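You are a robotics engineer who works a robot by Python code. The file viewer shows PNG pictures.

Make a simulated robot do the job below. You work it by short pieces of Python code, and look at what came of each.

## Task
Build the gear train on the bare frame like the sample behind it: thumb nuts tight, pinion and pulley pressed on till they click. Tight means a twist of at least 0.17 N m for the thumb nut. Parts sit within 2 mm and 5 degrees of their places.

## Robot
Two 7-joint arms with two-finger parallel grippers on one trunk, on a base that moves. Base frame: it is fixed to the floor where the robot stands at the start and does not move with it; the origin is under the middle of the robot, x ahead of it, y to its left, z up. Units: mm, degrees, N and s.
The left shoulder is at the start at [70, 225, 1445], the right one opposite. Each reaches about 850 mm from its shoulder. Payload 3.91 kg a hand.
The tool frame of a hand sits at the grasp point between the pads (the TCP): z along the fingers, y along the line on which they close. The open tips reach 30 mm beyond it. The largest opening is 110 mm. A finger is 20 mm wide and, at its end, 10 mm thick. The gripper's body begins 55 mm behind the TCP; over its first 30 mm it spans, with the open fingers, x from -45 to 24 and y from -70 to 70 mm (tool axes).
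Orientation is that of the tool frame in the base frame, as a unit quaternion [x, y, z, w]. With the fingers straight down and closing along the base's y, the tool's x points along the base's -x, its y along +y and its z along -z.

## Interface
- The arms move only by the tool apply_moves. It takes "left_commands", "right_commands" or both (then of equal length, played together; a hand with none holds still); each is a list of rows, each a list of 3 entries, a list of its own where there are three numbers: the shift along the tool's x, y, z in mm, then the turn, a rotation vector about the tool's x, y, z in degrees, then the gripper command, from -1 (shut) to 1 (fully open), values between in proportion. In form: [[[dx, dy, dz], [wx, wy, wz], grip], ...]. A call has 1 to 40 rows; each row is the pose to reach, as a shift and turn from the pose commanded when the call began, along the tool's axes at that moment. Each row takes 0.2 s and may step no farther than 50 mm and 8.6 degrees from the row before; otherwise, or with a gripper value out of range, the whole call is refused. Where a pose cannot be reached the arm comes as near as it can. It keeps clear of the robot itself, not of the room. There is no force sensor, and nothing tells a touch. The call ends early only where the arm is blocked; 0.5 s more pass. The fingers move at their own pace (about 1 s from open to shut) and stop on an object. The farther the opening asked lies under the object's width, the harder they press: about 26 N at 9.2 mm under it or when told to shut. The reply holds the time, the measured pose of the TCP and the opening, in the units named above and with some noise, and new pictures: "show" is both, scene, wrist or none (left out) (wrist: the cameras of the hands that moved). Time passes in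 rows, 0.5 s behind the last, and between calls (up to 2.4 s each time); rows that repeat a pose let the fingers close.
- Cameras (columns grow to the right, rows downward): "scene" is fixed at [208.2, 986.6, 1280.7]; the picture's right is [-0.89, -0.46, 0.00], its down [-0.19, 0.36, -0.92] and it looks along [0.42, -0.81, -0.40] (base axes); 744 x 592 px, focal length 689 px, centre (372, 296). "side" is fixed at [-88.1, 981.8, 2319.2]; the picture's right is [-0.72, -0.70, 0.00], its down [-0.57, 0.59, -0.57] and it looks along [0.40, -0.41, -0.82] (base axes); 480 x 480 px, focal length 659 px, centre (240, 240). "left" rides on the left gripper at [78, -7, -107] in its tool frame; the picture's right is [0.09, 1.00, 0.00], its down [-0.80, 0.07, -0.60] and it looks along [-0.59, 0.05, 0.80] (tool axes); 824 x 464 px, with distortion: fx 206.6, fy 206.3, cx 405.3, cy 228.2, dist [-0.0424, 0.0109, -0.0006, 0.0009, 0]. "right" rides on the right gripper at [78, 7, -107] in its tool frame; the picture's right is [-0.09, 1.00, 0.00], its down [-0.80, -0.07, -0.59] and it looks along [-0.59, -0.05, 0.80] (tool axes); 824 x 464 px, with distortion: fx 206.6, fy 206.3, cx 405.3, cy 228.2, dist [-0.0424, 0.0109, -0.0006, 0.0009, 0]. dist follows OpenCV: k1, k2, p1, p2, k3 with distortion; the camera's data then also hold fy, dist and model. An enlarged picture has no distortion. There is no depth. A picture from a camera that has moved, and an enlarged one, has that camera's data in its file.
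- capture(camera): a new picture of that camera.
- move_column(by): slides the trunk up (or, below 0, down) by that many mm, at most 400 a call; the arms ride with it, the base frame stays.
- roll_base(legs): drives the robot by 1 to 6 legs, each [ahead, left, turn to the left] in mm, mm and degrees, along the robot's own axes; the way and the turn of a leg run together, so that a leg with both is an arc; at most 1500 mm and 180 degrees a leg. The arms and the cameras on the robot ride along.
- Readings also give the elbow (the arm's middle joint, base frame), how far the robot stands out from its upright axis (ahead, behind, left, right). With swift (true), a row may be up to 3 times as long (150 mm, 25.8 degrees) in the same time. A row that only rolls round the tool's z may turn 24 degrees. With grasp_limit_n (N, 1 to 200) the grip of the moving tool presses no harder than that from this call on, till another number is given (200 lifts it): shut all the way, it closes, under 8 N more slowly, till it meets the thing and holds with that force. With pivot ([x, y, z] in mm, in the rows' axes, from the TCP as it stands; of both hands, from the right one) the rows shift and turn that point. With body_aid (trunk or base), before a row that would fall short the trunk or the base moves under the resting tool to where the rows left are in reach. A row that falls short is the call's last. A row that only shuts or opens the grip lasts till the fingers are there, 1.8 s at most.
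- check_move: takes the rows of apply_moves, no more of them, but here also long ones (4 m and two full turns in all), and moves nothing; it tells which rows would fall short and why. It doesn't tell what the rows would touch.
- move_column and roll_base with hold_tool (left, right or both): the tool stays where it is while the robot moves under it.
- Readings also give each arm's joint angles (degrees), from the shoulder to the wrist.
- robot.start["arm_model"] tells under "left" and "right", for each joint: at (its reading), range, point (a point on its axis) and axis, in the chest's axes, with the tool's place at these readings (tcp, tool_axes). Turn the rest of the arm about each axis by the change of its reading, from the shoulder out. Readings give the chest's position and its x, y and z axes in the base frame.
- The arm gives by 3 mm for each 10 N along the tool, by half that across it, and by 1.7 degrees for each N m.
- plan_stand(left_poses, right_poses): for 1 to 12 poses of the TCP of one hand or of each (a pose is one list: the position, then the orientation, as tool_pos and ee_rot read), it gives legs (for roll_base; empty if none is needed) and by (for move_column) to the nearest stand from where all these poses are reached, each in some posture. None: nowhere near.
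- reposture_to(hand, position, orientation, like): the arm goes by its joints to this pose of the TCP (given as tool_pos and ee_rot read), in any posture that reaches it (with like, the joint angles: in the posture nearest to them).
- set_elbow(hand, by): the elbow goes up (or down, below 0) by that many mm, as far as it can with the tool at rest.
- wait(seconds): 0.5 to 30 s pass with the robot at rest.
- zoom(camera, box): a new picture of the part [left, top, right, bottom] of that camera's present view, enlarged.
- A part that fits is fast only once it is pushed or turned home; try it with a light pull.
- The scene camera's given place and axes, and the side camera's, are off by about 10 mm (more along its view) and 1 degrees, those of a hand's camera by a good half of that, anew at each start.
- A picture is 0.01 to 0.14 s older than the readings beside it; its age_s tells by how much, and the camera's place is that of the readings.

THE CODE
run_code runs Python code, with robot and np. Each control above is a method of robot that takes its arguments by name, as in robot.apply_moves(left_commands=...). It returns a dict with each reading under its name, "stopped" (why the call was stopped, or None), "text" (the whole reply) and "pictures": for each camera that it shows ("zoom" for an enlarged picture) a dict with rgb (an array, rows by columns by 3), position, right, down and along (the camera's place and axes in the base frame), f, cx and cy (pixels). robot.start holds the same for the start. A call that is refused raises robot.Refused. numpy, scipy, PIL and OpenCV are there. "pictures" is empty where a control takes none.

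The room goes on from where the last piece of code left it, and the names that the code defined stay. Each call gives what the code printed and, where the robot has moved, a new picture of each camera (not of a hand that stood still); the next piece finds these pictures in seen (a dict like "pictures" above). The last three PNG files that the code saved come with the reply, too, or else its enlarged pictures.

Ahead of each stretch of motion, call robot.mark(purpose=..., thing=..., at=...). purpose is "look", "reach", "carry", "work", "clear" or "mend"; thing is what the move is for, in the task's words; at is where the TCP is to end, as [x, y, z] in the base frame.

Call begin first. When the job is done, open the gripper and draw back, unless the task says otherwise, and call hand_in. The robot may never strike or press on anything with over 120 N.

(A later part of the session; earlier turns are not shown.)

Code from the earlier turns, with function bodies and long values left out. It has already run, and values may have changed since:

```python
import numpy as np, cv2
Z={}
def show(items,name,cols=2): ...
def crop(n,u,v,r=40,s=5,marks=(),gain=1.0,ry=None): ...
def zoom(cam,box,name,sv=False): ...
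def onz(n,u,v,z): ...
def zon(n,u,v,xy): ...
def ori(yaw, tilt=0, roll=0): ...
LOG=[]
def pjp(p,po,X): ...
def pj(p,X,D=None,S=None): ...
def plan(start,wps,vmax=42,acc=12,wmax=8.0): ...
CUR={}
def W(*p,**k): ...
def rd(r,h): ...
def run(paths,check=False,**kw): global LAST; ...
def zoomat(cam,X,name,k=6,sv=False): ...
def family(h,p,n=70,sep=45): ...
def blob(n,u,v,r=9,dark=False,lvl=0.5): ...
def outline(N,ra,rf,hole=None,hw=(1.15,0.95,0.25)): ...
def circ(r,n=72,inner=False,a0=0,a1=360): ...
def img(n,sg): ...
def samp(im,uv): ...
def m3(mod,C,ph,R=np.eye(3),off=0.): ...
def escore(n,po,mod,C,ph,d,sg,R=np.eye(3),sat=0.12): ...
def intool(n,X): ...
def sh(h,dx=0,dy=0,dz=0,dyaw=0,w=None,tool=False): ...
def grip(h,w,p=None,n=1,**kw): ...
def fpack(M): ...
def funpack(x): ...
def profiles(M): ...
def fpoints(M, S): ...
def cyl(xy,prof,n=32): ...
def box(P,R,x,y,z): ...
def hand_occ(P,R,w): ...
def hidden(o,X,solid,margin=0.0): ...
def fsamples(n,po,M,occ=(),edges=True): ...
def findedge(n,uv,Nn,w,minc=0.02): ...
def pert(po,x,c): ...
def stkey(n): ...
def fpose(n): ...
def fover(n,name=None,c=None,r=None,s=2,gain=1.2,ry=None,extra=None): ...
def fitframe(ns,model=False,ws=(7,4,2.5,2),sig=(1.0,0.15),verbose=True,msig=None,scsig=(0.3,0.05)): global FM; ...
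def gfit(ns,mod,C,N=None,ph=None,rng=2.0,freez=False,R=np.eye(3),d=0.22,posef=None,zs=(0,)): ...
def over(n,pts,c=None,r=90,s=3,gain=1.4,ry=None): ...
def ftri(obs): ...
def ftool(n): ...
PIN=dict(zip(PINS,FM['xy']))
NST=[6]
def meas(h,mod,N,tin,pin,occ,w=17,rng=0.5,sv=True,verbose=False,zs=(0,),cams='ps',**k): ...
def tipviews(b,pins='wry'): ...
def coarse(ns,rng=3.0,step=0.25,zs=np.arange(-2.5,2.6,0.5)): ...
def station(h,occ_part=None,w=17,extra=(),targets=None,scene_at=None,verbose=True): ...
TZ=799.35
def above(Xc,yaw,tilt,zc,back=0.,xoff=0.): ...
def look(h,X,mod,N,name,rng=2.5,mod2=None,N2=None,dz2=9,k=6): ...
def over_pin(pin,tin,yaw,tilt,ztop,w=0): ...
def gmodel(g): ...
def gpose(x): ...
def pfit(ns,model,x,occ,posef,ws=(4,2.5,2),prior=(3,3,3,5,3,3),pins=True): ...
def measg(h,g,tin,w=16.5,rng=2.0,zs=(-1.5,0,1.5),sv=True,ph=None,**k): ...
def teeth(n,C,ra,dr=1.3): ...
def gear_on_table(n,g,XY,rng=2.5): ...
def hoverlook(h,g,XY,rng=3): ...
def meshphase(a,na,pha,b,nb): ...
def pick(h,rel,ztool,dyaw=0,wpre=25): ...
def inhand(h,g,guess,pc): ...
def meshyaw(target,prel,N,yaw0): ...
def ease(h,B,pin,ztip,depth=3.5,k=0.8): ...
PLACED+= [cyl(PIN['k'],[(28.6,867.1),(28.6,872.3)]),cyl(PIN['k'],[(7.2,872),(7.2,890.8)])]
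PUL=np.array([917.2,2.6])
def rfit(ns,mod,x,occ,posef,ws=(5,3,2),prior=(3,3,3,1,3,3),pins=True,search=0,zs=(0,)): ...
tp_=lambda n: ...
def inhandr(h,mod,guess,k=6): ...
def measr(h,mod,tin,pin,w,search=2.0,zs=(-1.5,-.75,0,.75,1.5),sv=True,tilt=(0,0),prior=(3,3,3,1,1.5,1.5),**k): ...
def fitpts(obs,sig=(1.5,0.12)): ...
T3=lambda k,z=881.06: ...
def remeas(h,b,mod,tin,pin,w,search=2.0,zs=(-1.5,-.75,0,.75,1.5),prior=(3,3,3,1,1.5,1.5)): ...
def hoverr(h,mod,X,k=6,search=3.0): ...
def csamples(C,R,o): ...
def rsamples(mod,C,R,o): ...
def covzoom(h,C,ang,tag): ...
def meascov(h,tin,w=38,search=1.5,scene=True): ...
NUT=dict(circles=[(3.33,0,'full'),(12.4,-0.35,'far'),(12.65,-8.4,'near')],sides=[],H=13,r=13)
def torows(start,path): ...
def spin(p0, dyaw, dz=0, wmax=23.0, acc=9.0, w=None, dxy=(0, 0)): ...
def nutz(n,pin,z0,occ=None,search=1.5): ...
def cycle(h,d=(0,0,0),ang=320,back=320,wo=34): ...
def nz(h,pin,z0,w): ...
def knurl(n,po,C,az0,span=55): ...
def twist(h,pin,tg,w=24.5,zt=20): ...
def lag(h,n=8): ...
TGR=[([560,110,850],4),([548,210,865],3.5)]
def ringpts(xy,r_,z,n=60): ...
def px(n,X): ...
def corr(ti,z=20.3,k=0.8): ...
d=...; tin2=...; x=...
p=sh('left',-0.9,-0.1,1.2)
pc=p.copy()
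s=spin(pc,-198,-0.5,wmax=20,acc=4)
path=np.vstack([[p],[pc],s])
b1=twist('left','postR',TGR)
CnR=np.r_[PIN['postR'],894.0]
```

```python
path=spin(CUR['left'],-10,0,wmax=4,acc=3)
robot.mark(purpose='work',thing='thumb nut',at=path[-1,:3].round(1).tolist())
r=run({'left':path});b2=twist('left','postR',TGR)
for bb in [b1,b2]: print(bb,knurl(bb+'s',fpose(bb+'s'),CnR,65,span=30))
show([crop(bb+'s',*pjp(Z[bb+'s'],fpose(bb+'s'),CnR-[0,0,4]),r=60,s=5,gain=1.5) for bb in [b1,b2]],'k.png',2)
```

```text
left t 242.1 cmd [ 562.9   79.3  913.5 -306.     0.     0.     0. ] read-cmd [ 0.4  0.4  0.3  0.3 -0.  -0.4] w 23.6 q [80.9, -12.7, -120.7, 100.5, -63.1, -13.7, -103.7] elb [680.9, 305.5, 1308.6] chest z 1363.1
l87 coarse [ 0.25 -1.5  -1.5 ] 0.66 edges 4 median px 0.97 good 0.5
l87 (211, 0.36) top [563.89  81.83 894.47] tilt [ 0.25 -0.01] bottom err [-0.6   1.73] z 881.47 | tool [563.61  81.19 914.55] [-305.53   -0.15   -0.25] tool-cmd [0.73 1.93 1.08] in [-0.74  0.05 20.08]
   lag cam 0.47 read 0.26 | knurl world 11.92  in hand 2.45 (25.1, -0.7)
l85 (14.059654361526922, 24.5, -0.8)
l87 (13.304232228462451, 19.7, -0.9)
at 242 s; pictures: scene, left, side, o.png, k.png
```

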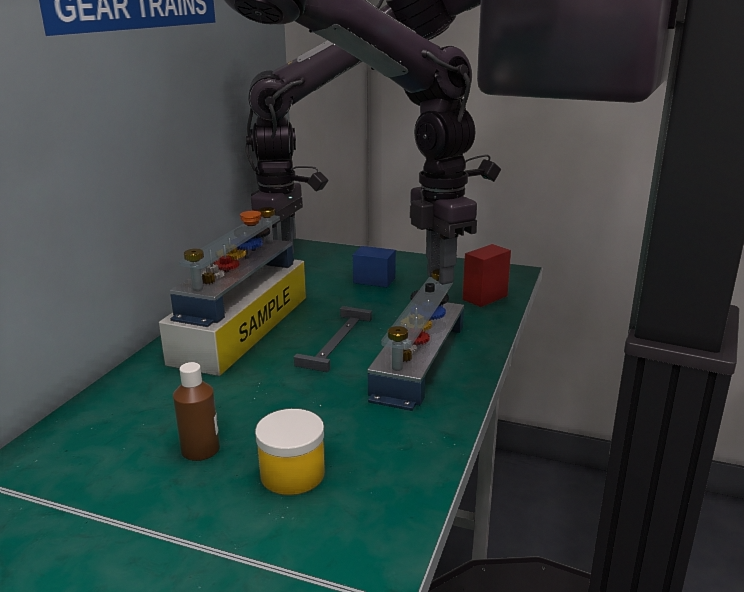

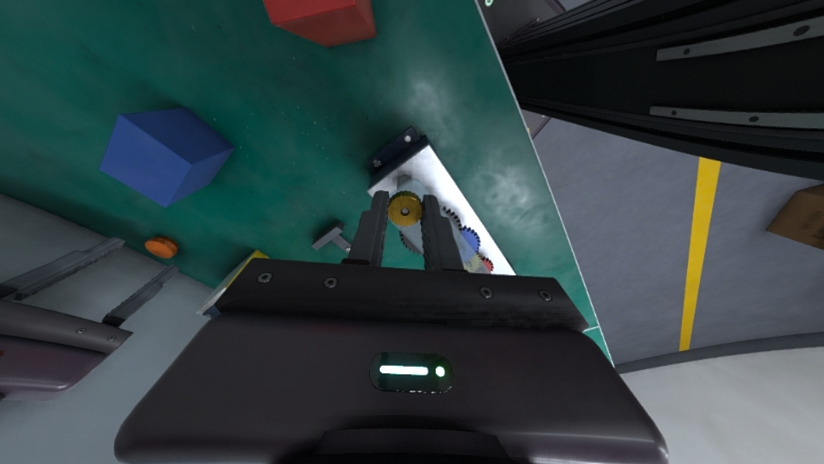

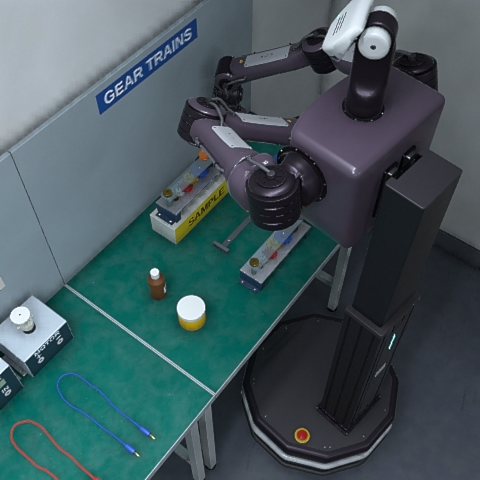

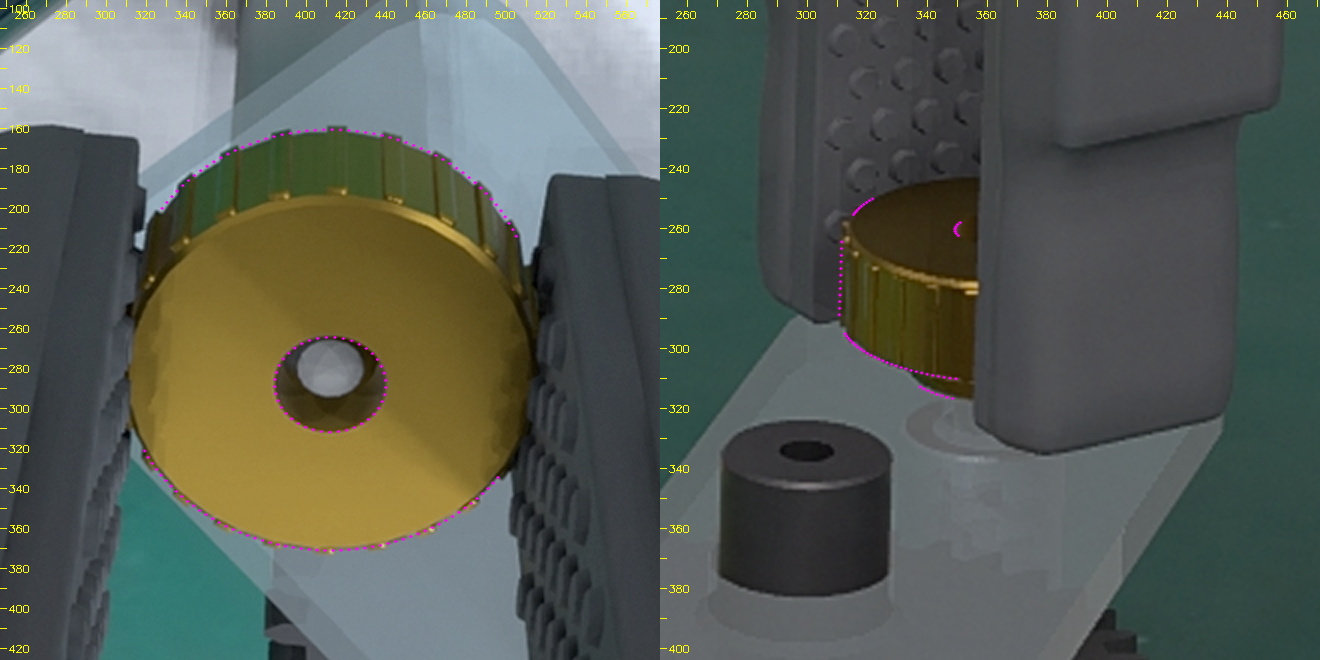

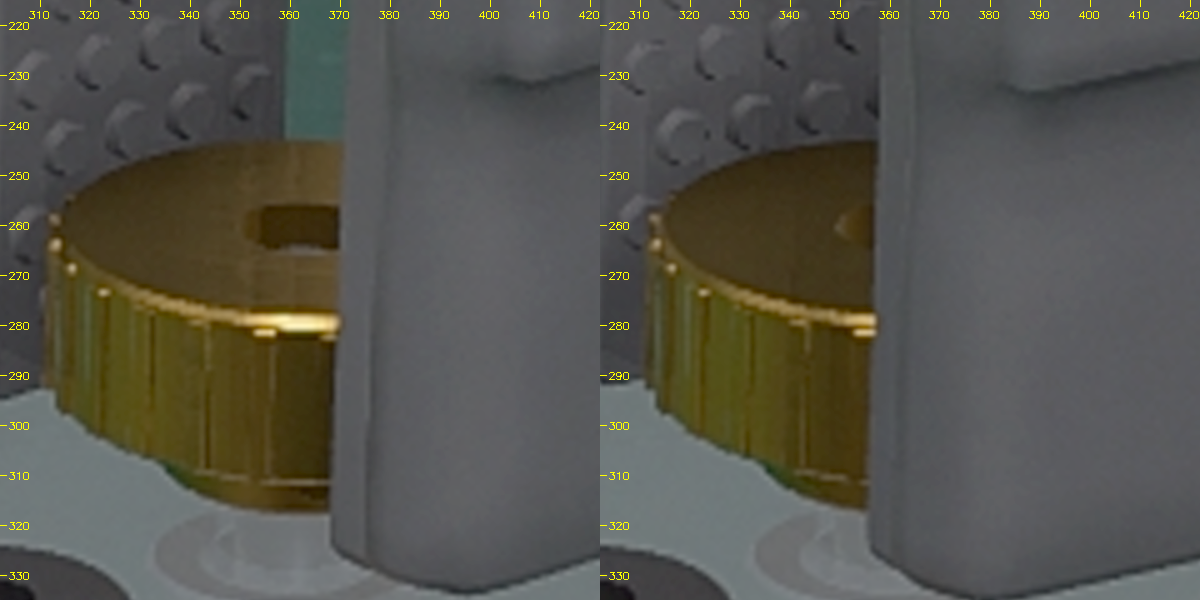

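```python
def bgshot(n):
    return [zoom('left',bx,n+str(i)) for i,bx in enumerate([[60,60,266,176],[560,20,766,136],[300,60,506,176]])]
bgshot('wa')
robot.mark(purpose='clear',thing='thumb nut',at=CUR['left'][:3].round(1).tolist())
r=grip('left',36)
bgshot('wb')
def relrot(na,nb,k=3):
    A=[];Bq=[]
    for i in range(k):
        pa,pb=Z[na+str(i)],Z[nb+str(i)];ga=cv2.cvtColor(np.asarray(pa['rgb']).astype(np.uint8),cv2.COLOR_RGB2GRAY);gb=cv2.cvtColor(np.asarray(pb['rgb']).astype(np.uint8),cv2.COLOR_RGB2GRAY)
        ga=cv2.createCLAHE(3).apply(ga);gb=cv2.createCLAHE(3).apply(gb)
        c=cv2.goodFeaturesToTrack(cv2.GaussianBlur(ga,(0,0),1.5),60,0.05,15);d,st,_=cv2.calcOpticalFlowPyrLK(ga,gb,c,None,winSize=(31,31))
        fl=(d-c)[st[:,0]==1,0];print(i,len(fl),np.median(fl,0).round(2),np.percentile(fl,[20,80],axis=0).round(2).tolist(),'f',round(pa['f']))
relrot('wa','wb')
print(PUL)
zoomat('right',[917.2,2.6,808],'pu1',5);zoomat('scene',[850,140,962],'pu2',10);zoomat('left',[917.2,2.6,808],'pu3',8)
show(['pu1','pu2','pu3'],'a.png',2)
```

```text
left t 243.1 cmd [ 562.9   79.3  913.5 -306.     0.     0.    36. ] read-cmd [ 1.1  0.1 -0.4  0.   0.1  0.2] w 35.3 q [81.1, -12.8, -120.8, 100.7, -63.1, -14.1, -103.7] elb [680.6, 306.0, 1308.4] chest z 1364.1
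0 17 [11.25  0.8 ] [[9.96, 0.16], [16.53, 1.68]] f 778
1 26 [ 18.56 -10.64] [[-23.26, -14.62], [22.58, -0.17]] f 772
2 45 [ 5.73 -3.04] [[4.85, -4.77], [6.99, -1.49]] f 783
[917.2   2.6]
at 243 s; pictures: scene, left, side, a.png
```

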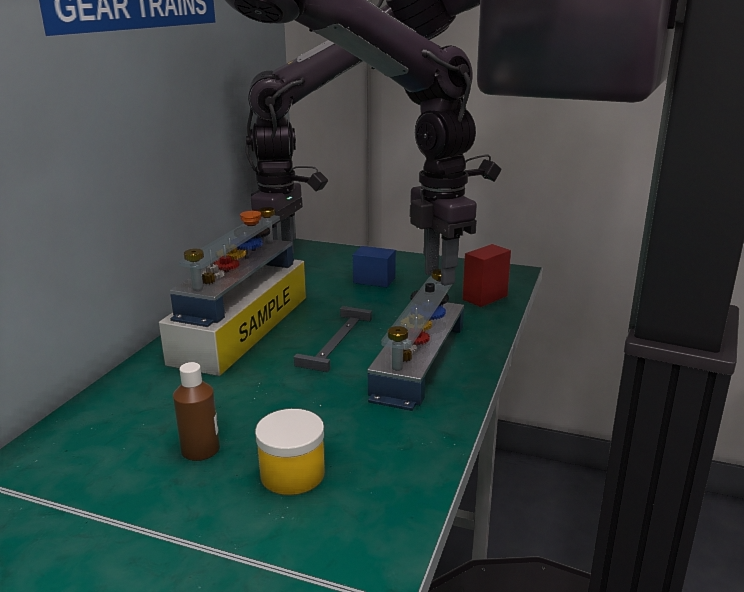

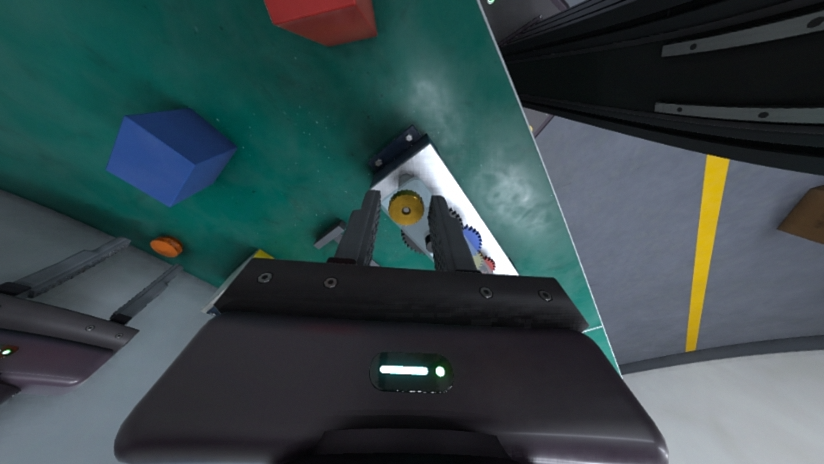

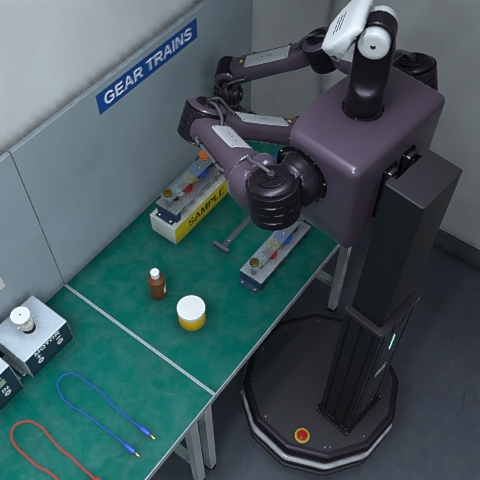

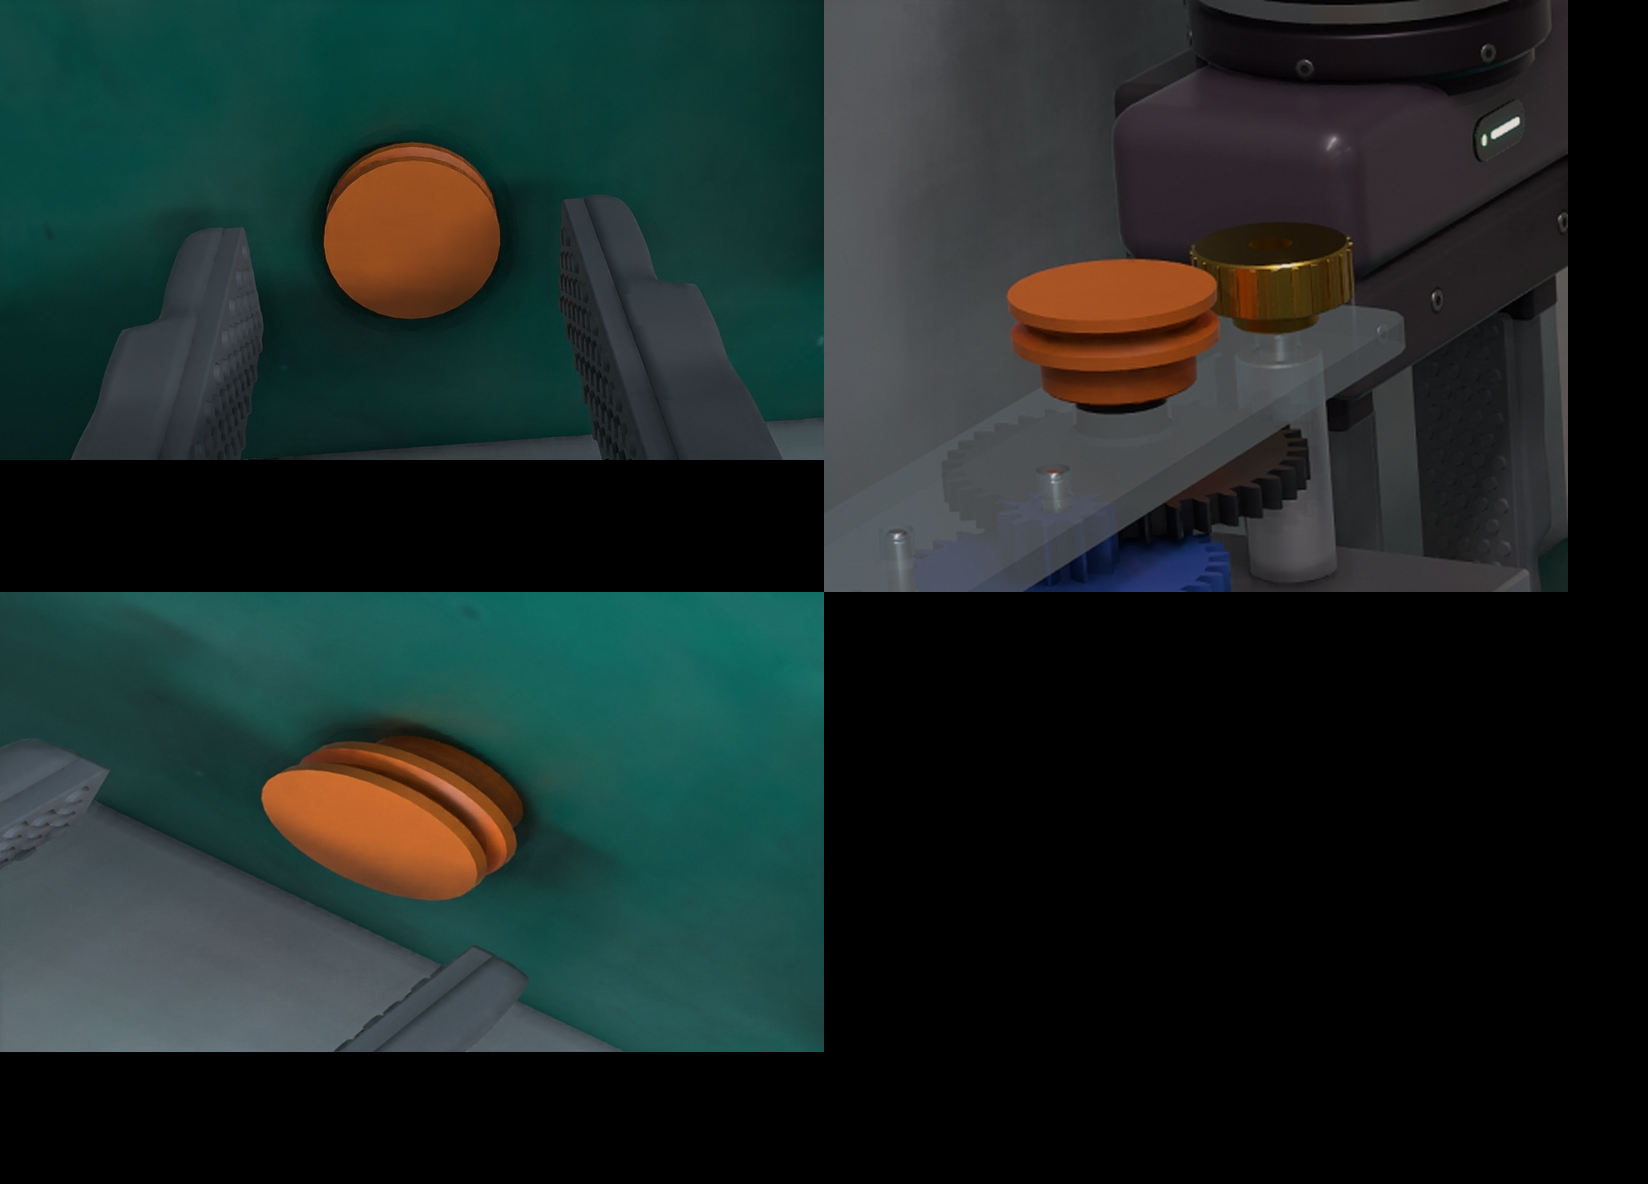

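```python
def pmod(r=16,H=14,rh=12,hd=8):
    return {'circles':[(r,0,'far'),(r,-2,'near'),(r,-hd,'near')],'sides':[],'H':H,'r':r+0.3,
      'scene':{'circles':[(r,0,'far'),(r,-hd,'near'),(rh,-H,'near')],'sides':[(rh,-hd-3,-H)]}}
SK=np.array([0,0,0.])
c0=onz('pu2',288,291,967.3);print('sample top guess',c0)
# sample geometry: its k shaft lies 162 mm along the row from its left post
sp=np.array([828.4,319.4])+np.array([563.0,123.49])-PIN['postL'];print(sp,zon('pu2',288,291,sp))
for r_ in [15.75,16,16.25,16.5]:
  for H in [13.5,14,14.5,15]:
    m=pmod(r_,H);xx,vis,st=rfit(['pu2'],m,np.r_[sp,zon('pu2',288,291,sp),0,0,0],[],tp_,prior=(.3,.3,2,1,.1,.1),pins=False,ws=(10,7,5,4));print(r_,H,xx[:3].round(2),st)
```

```text
sample top guess [852.45402104 158.22154909 967.3       ]
[853.54642082 157.73525662] 966.979995737205
15.75 13.5 [853.02 157.55 967.26] (203, 0.43)
15.75 14 [853.02 157.56 967.26] (194, 0.42)
15.75 14.5 [852.97 157.57 967.24] (243, 0.46)
15.75 15 [853.07 157.42 967.3 ] (245, 0.83)
16 13.5 [853.07 157.37 967.23] (213, 0.21)
16 14 [853.07 157.38 967.23] (193, 0.19)
16 14.5 [853.03 157.43 967.23] (246, 0.28)
16 15 [853.12 157.3  967.22] (248, 0.29)
16.25 13.5 [853.2  157.3  967.17] (215, 0.36)
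16.25 14 [853.21 157.33 967.17] (199, 0.36)
16.25 14.5 [853.13 157.34 967.16] (249, 0.54)
16.25 15 [853.23 157.21 967.18] (251, 0.56)
16.5 13.5 [853.27 157.33 967.16] (214, 0.68)
16.5 14 [853.27 157.34 967.16] (204, 0.71)
16.5 14.5 [853.13 157.33 967.09] (252, 1.03)
16.5 15 [853.28 157.22 967.19] (254, 0.73)
at 243 s; pictures: none, as the robot has not moved
```

```python
best=[]
for rh in [11.5,11.75,12,12.25]:
  for H in [14.25,14.5,14.75,15]:
    m=pmod(16,H,rh);xx,vis,st=rfit(['pu2'],m,[853.05,157.4,967.23,0,0,0],[],tp_,prior=(.1,.1,1,1,.05,.05),pins=False,ws=(7,5,4))
    Ph=np.array([[853.05+rh*np.cos(a),157.4+rh*np.sin(a),967.23-H] for a in np.radians(np.linspace(128-70,128+70,30))]);uv=pj('pu2',Ph)
    t=np.gradient(uv,axis=0);t/=np.linalg.norm(t,axis=1,keepdims=True);e,ok,wt=findedge('pu2',uv,np.c_[t[:,1],-t[:,0]],5)
    best.append((round(float(np.mean(np.linalg.norm(e-uv,axis=1)[ok])),2),rh,H,int(ok.sum())))
print(sorted(best)[:5])
PM=pmod(16,14.75,12)
xx,vis,st=rfit(['pu2'],PM,[853.05,157.4,967.23,0,0,0],[],tp_,prior=(.3,.3,2,1,.1,.1),pins=False,ws=(7,5,4));print(xx.round(2))
spn=xx[:2]+PIN['postR']-PIN['k']
xn,visn,st=rfit(['pu2'],NUT,np.r_[spn,962.5,0,0,0],[cyl(xx[:2],[(16,xx[2]-8),(16,xx[2])])],tp_,prior=(.1,.1,2,1,.1,.1),pins=False,ws=(10,7,5,4));print('sample nut',xn.round(2),st,'pulley above nut',xx[2]-xn[2])
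i2=over('pu2',[vis['pu2'],visn['pu2']],c=(350,320),r=210,s=2)
rel=hoverr('right',PM,np.array([917.2,2.6,TZ+14.75]));show([i2],'b.png',1)
```

```text
[(0.45, 12, 14.75, 30), (0.51, 11.5, 15, 30), (0.64, 11.75, 15, 30), (0.64, 12.25, 14.75, 30), (0.85, 11.75, 14.75, 30)]
[853.04 157.4  967.24  -0.    -0.1   -0.04]
sample nut [854.42 114.   962.52   0.    -0.06  -0.07] (199, 0.37) pulley above nut 4.718841000840598
fit [917.43   2.36 812.17  -0.     0.04   0.24] (252, 0.18) rel [  4.87   1.63 -47.46] cam tool [912.6   0.7 859.6] read [912.1   0.4 861.3   7.3  -0.   -0. ]
at 243 s; pictures: o.png, b.png
```

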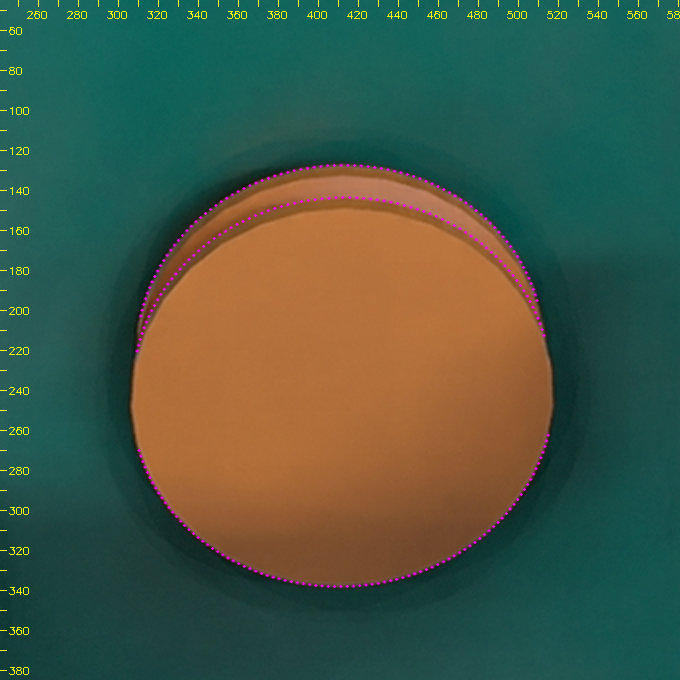

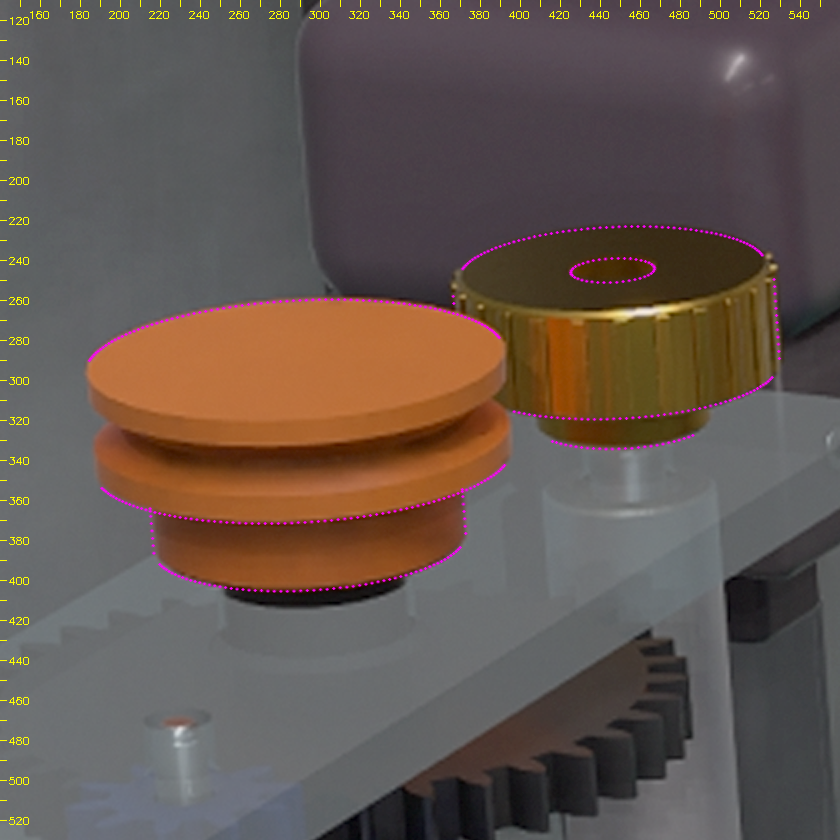

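```python
p0=CUR['left'].copy()
wps=[W(sh('left',0,0,42),r=25),W(575,200,1010,-290,0,0,70,r=90),W(630,450,1030,-250,0,0,110)]
path=plan(p0,wps);print(len(path));c=run({'left':path},check=True)
if 'every row is in reach' in c['text']:
    robot.mark(purpose='clear',thing='thumb nut',at=path[-1,:3].round(1).tolist())
    r=run({'left':path})
    i1=nz('left','postR',893.9,40);print(knurl(f'n{NST[0]}s',fpose(f'n{NST[0]}s'),CnR,65,span=30))
    rel=hoverr('right',PM,np.array([917.2,2.6,TZ+14.75]))
```

```text
14
14 rows; every row is in reach
left t 247.1 cmd [ 630.  450. 1030. -250.    0.    0.  110.] read-cmd [-1.4 -0.7 -0.1  0.2  0.  -0.2] w 109.8 q [104.8, 78.4, -122.9, 135.7, -74.8, -11.0, -105.3] elb [473.8, 678.3, 1371.1] chest z 1362.8
n89s [564.5   80.16 893.85] (223, 0.22)
(12.962855683700507, 35.1, -0.8)
fit [918.07   2.31 812.86   0.     0.07   0.2 ] (250, 0.17) rel [  4.92   0.12 -47.7 ] cam tool [913.1   2.2 860.6] read [912.1   1.2 861.6   7.3  -0.    0.1]
at 247 s; pictures: scene, left, side, o.png
```

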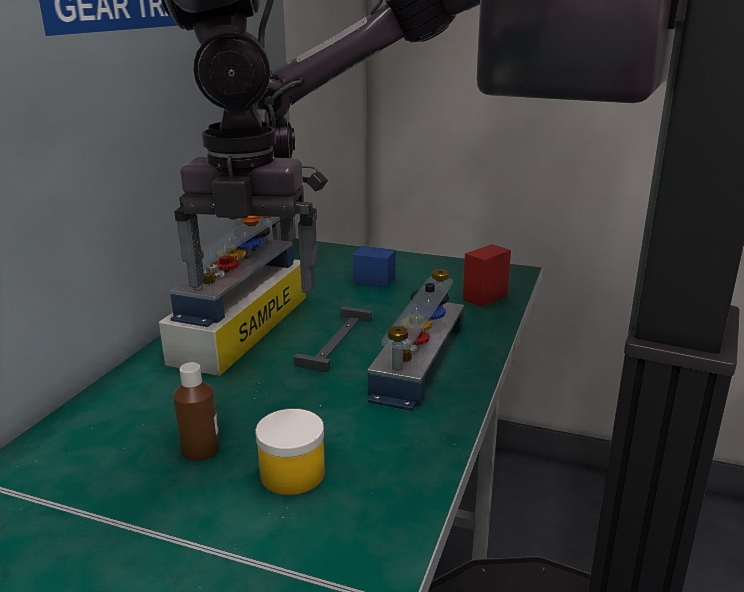

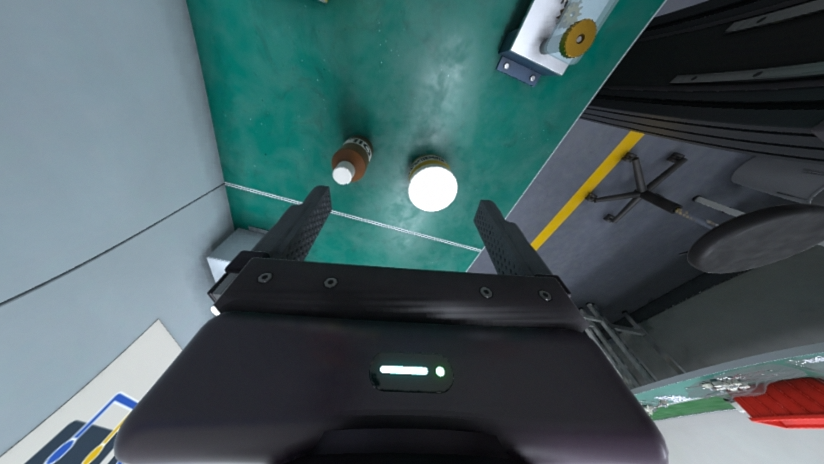

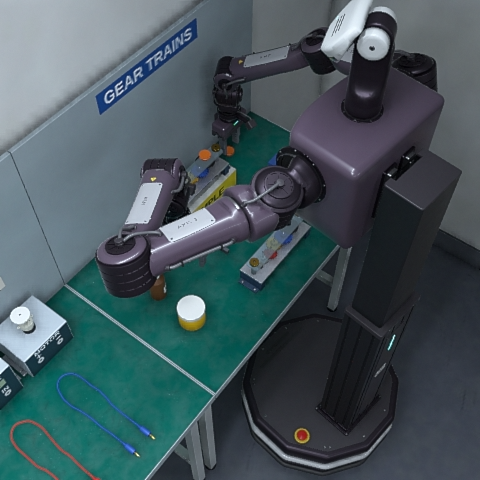

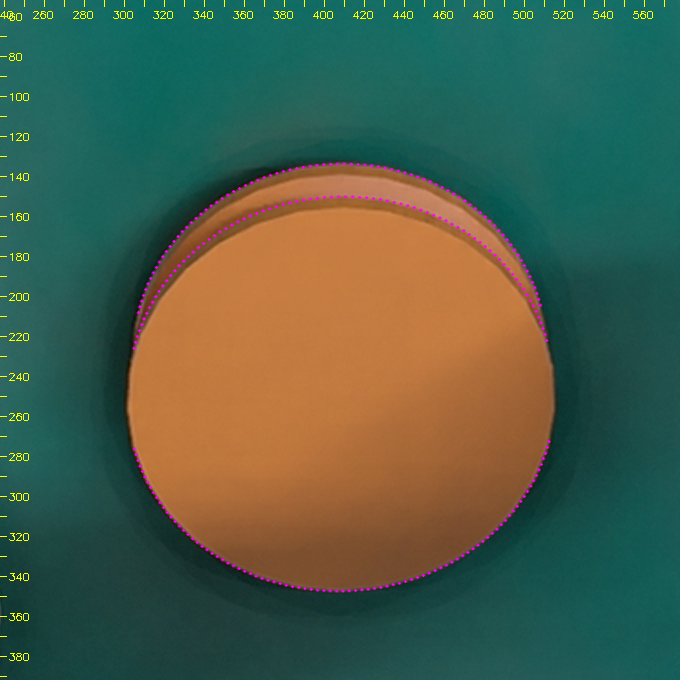

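```python
robot.mark(purpose='reach',thing='pulley',at=(CUR['right'][:3]+rel+[0,0,19]).round(1).tolist())
r=pick('right',rel,19.0,wpre=41)
tin=inhandr('right',PM,np.array([0,0,19.]))
```

```text
right t 250.2 cmd [917.1   2.1 833.3   7.4   0.    0.    0. ] read-cmd [-0.5 -0.4  0.  -0.2  0.1  0. ] w 30.7 q [67.9, 7.0, -111.3, 30.5, -58.4, 7.7, 113.2] elb [676.2, -78.8, 1245.4] chest z 1362.8
in hand [916.79   2.28 814.38  -0.     0.09   0.28] (207, 0.16) in tool [ 1.06 -0.03 18.92]
at 250 s; pictures: scene, right, side, o.png
```

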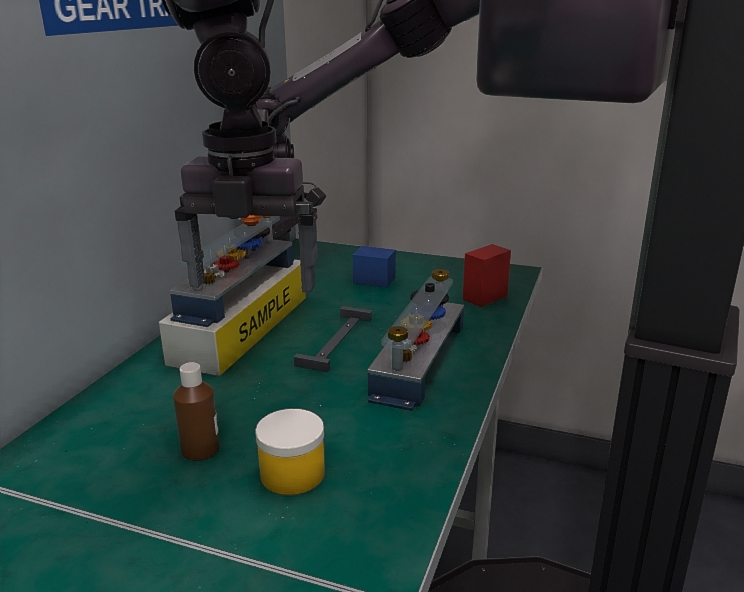

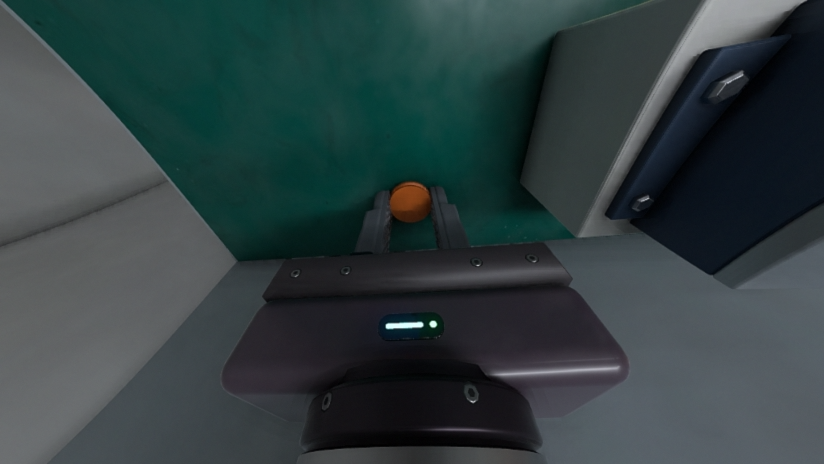

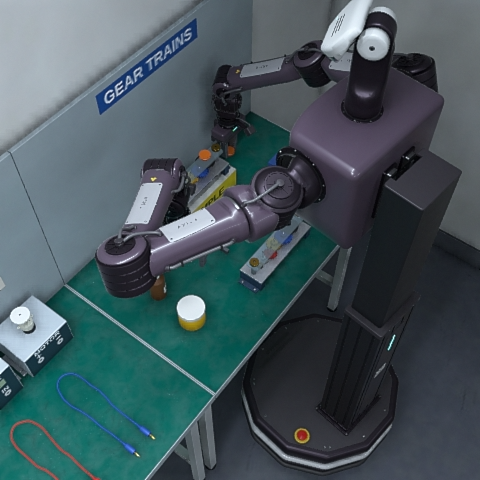

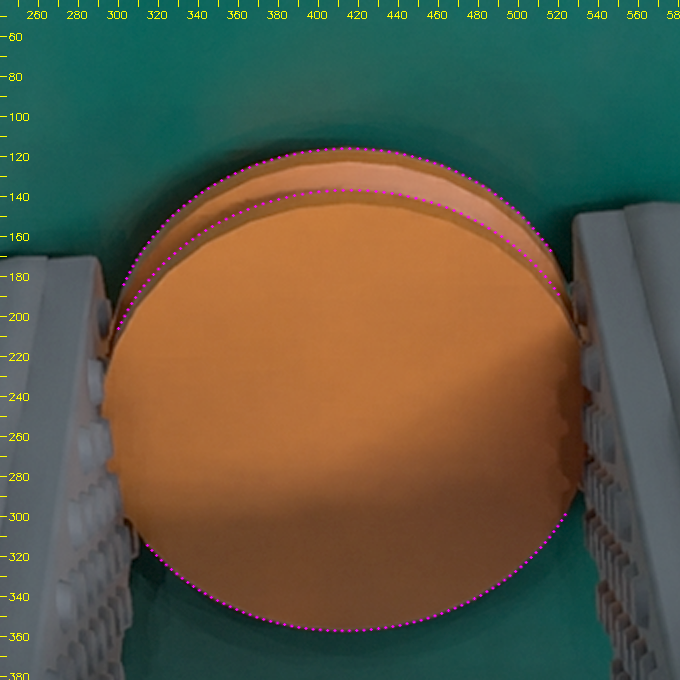

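```python
for L_ in LOG:
    if L_['right_tool_pos'][0]<620 and L_['right_tool_pos'][1]>0 and L_['right_tool_pos'][2]<960: print(L_['t'],L_['right_tool_pos'],rd(L_,'right')[3].round(0),L_['right_joint angles'])
def carry(Y):
    pe=over_pin('k',tin,Y,0,909.0)
    wps=[W(sh('right',-6,0,50),r=25),W(850,-2,945,7.4,0,0,0,r=50),W(720,25,958,7.4+(Y-7.4)*0.4,0,0,0,r=80),W(pe[0]+6,pe[1]-3,957,Y,0,0,0,r=20),W(pe,v=14)]
    return plan(CUR['right'],wps),pe
for Y in [-72,100]:
    path,pe=carry(Y);pl=pe.copy();pl[2]-=20;print(Y);c=run({'right':np.vstack([path,[pl]])},check=True)
```

```text
17.0 [538.2, 260.2, 899.1] 97.0 [73.4, -14.0, -119.1, 97.2, -66.9, -19.2, 104.6]
18.1 [538.6, 259.2, 884.4] 97.0 [69.1, -12.8, -118.6, 94.2, -67.6, -22.3, 101.0]
18.6 [537.7, 260.8, 883.8] 97.0 [68.9, -13.0, -118.6, 94.0, -67.5, -22.3, 101.1]
19.5 [537.6, 260.9, 878.3] 97.0 [68.3, -13.2, -119.3, 93.1, -66.9, -22.6, 100.3]
20.9 [537.4, 262.0, 871.8] 97.0 [64.7, -11.8, -117.4, 91.2, -68.6, -25.4, 97.4]
21.6 [537.5, 261.9, 871.8] 97.0 [64.8, -11.5, -117.3, 91.6, -68.5, -25.5, 97.4]
22.4 [537.1, 261.7, 873.8] 97.0 [64.8, -11.5, -117.1, 91.7, -68.7, -25.4, 97.5]
33.5 [546.7, 234.0, 922.7] 79.0 [72.2, 3.0, -116.0, 112.0, -59.1, -31.7, 113.6]
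34.3 [545.7, 233.5, 918.7] 79.0 [71.7, 3.0, -116.4, 111.7, -58.6, -32.1, 113.3]
35.4 [545.9, 234.0, 913.2] 79.0 [71.2, 2.9, -116.9, 111.1, -58.0, -32.6, 112.6]
37.1 [546.2, 233.8, 880.9] 79.0 [67.9, 2.7, -120.3, 106.4, -52.4, -34.4, 107.1]
38.0 [545.7, 234.1, 880.8] 79.0 [67.9, 2.7, -120.3, 106.4, -52.5, -34.3, 107.1]
92.8 [562.5, 123.2, 923.2] 100.0 [77.6, 13.9, -119.0, 120.4, -67.6, -26.2, 94.6]
93.7 [561.8, 124.1, 915.9] 100.0 [76.9, 13.5, -119.5, 119.4, -67.1, -26.7, 94.1]
94.9 [561.0, 124.5, 904.1] 100.0 [75.5, 13.4, -120.6, 117.5, -65.5, -27.8, 92.3]
95.6 [560.7, 124.7, 904.7] 100.0 [75.3, 13.5, -120.5, 117.5, -65.5, -27.9, 92.7]
-72
18 rows; right hand would fall short: row 9, 10, 11, 12, 13, 14, 15, 16, 17, 18 (row 9: joint 5, 7 at its end (1 is at the shoulder); short by 24.0 mm and 6.0 degrees; another posture of the arm reaches the last pose; with body_aid the robot looks for a place from which the rows are in reach)
100
20 rows; every row is in reach
at 250 s; pictures: scene, side
```

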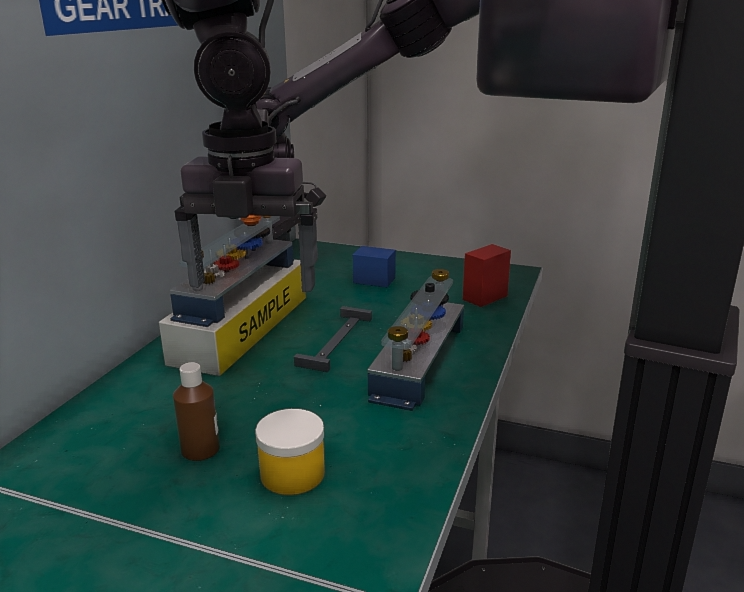

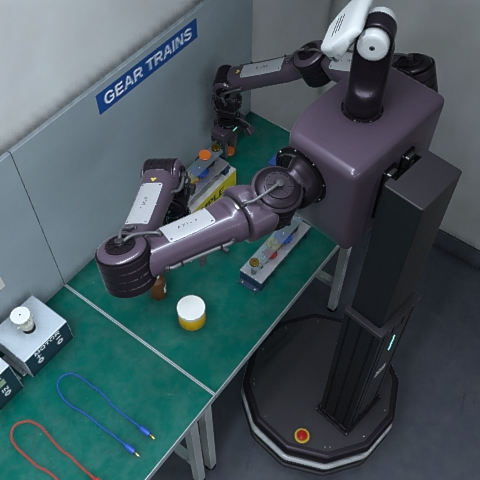

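```python
path,pe=carry(103)
robot.mark(purpose='carry',thing='pulley',at=pe[:3].round(1).tolist())
r=run({'right':path})
PLACED+= [cyl(PIN[k],[(7,881.1),(7,885.3),(12.9,885.4),(12.9,893.9)]) for k in ('postL','postR')]
TGK=[([568,55,839],4),([563,105,850],4)]
b,x,tin2,B=measr('right',PM,tin,'k',31,targets=TGK,prior=(3,3,3,1,.7,.7))
show([fover(b+'f0',s=1),fover(b+'f1',s=1)],'a.png',2)
```

```text
right t 254.9 cmd [562.7 124.5 927.9 103.    0.    0.    0. ] read-cmd [ 0.8  0.8 -2.1  0.2  0.2 -0.3] w 30.7 q [76.1, 15.1, -117.1, 120.3, -69.3, -26.7, 90.8] elb [684.9, -121.2, 1281.8] chest z 1361.0
r92 coarse [ 0.5   0.25 -0.5 ] 0.67 edges 86 median px 0.14 good 0.97
r92 (412, 0.29) top [564.35 123.25 908.72] tilt [0.03 0.39] bottom err [ 1.25 -0.23] z 893.97 | tool [564.14 124.52 926.97] [103.04   0.27  -0.29] tool-cmd [ 1.41  0.01 -0.95] in [ 1.37 -0.   18.25]
at 255 s; pictures: scene, right, side, o.png, a.png
```

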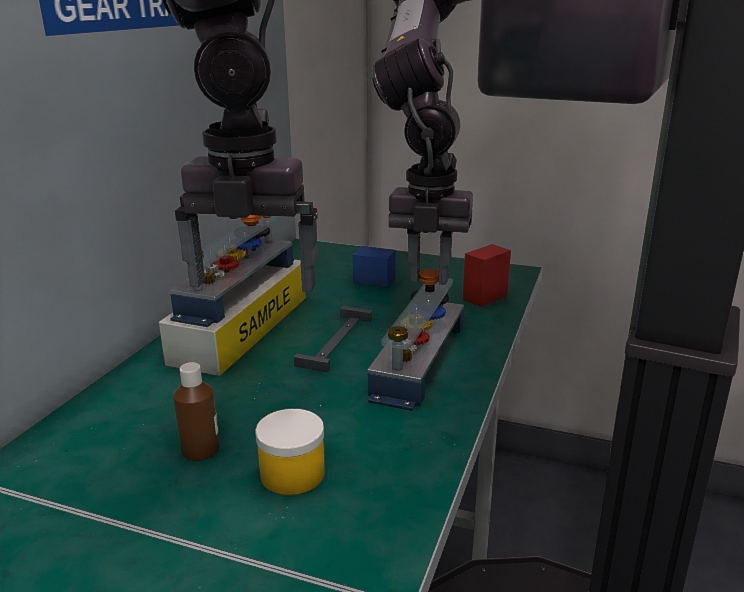

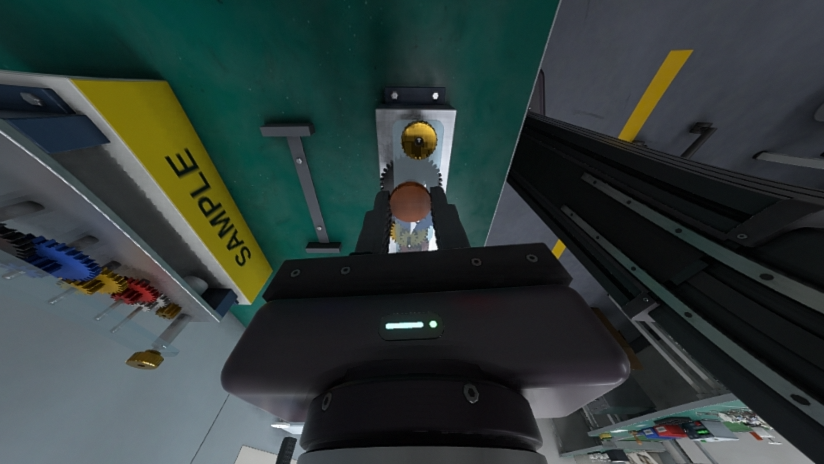

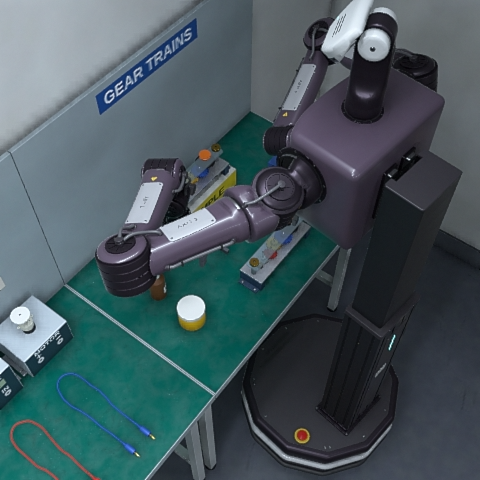

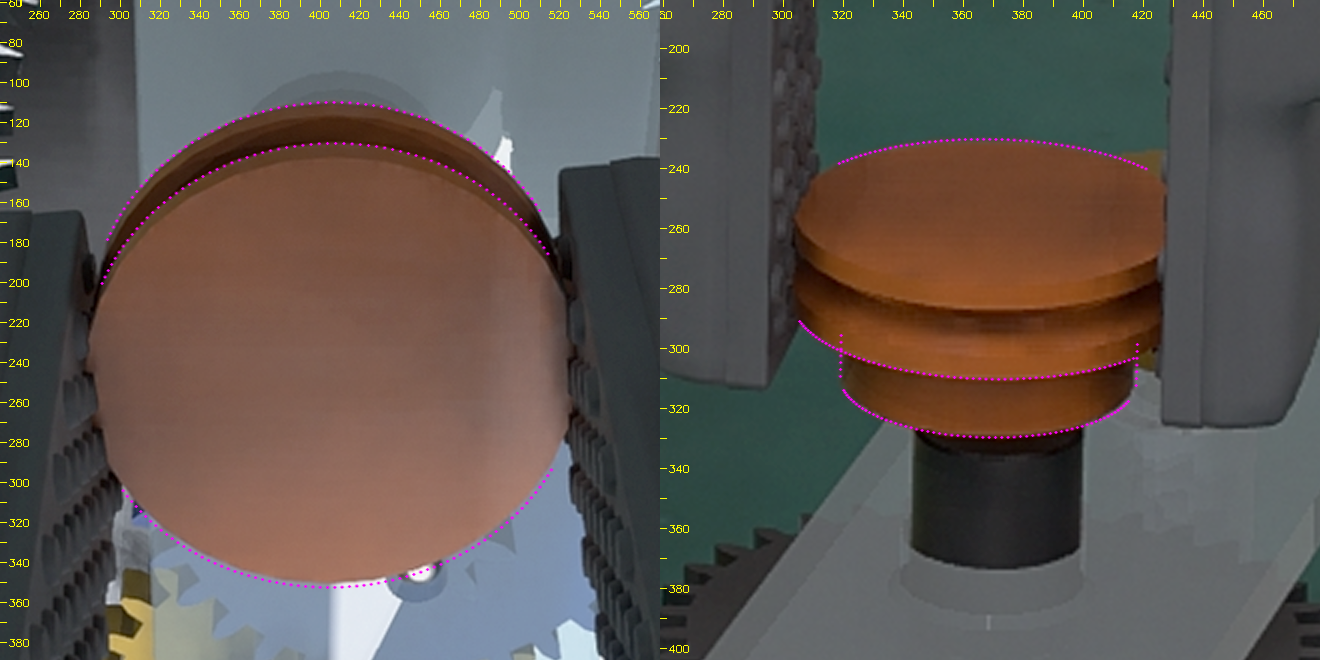

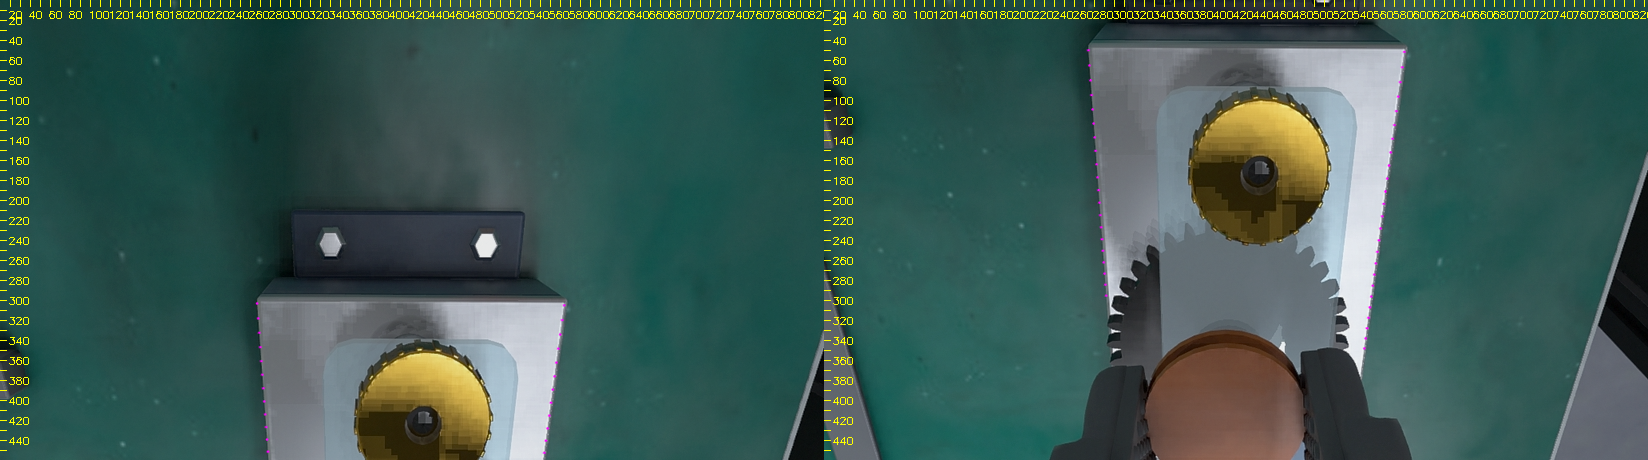

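```python
n=b+'f1';xn,visn,st=rfit([n],NUT,np.r_[PIN['postR'],893.85,0,0,0],[],fpose,prior=(3,3,.05,1,.05,.05),pins=False,search=2.5);print('nutR seen off by',(xn[:3]-np.r_[PIN['postR'],893.85]).round(2),st)
zoomat('right',np.r_[PIN['b']-[0,-15],881],b+'f2',6)
ims=[over(n,[visn[n]],r=100,s=3)]
ims.append(crop(b+'f2',*px(b+'f2',np.r_[PIN['b']-[0,-15],881]),r=100,s=3,marks=[px(b+'f2',np.r_[PIN[k],881.06]) for k in 'byr']))
show(ims,'a.png',2)
HUB={'circles':[(7,-9.5,'near'),(7,0,(-70,70))],'sides':[(7,-2,-9)],'H':9.5,'r':7}
xh,vish,st=rfit([b+'s'],{'circles':[(7,-9.5,'near')],'sides':[(7,-2.5,-9)],'H':9.5,'r':7},np.r_[PIN['k'],890.6,0,0,0],[],fpose,prior=(1,1,1,1,.05,.05),pins=False);print('hub',(xh[:3]-np.r_[PIN['k'],890.6]).round(2),st)
```

```text
nutR seen off by [-0.14  0.34 -0.  ] (176, 0.48)
hub [ 0.08  0.18 -0.54] (58, 0.26)
at 255 s; pictures: a.png
```

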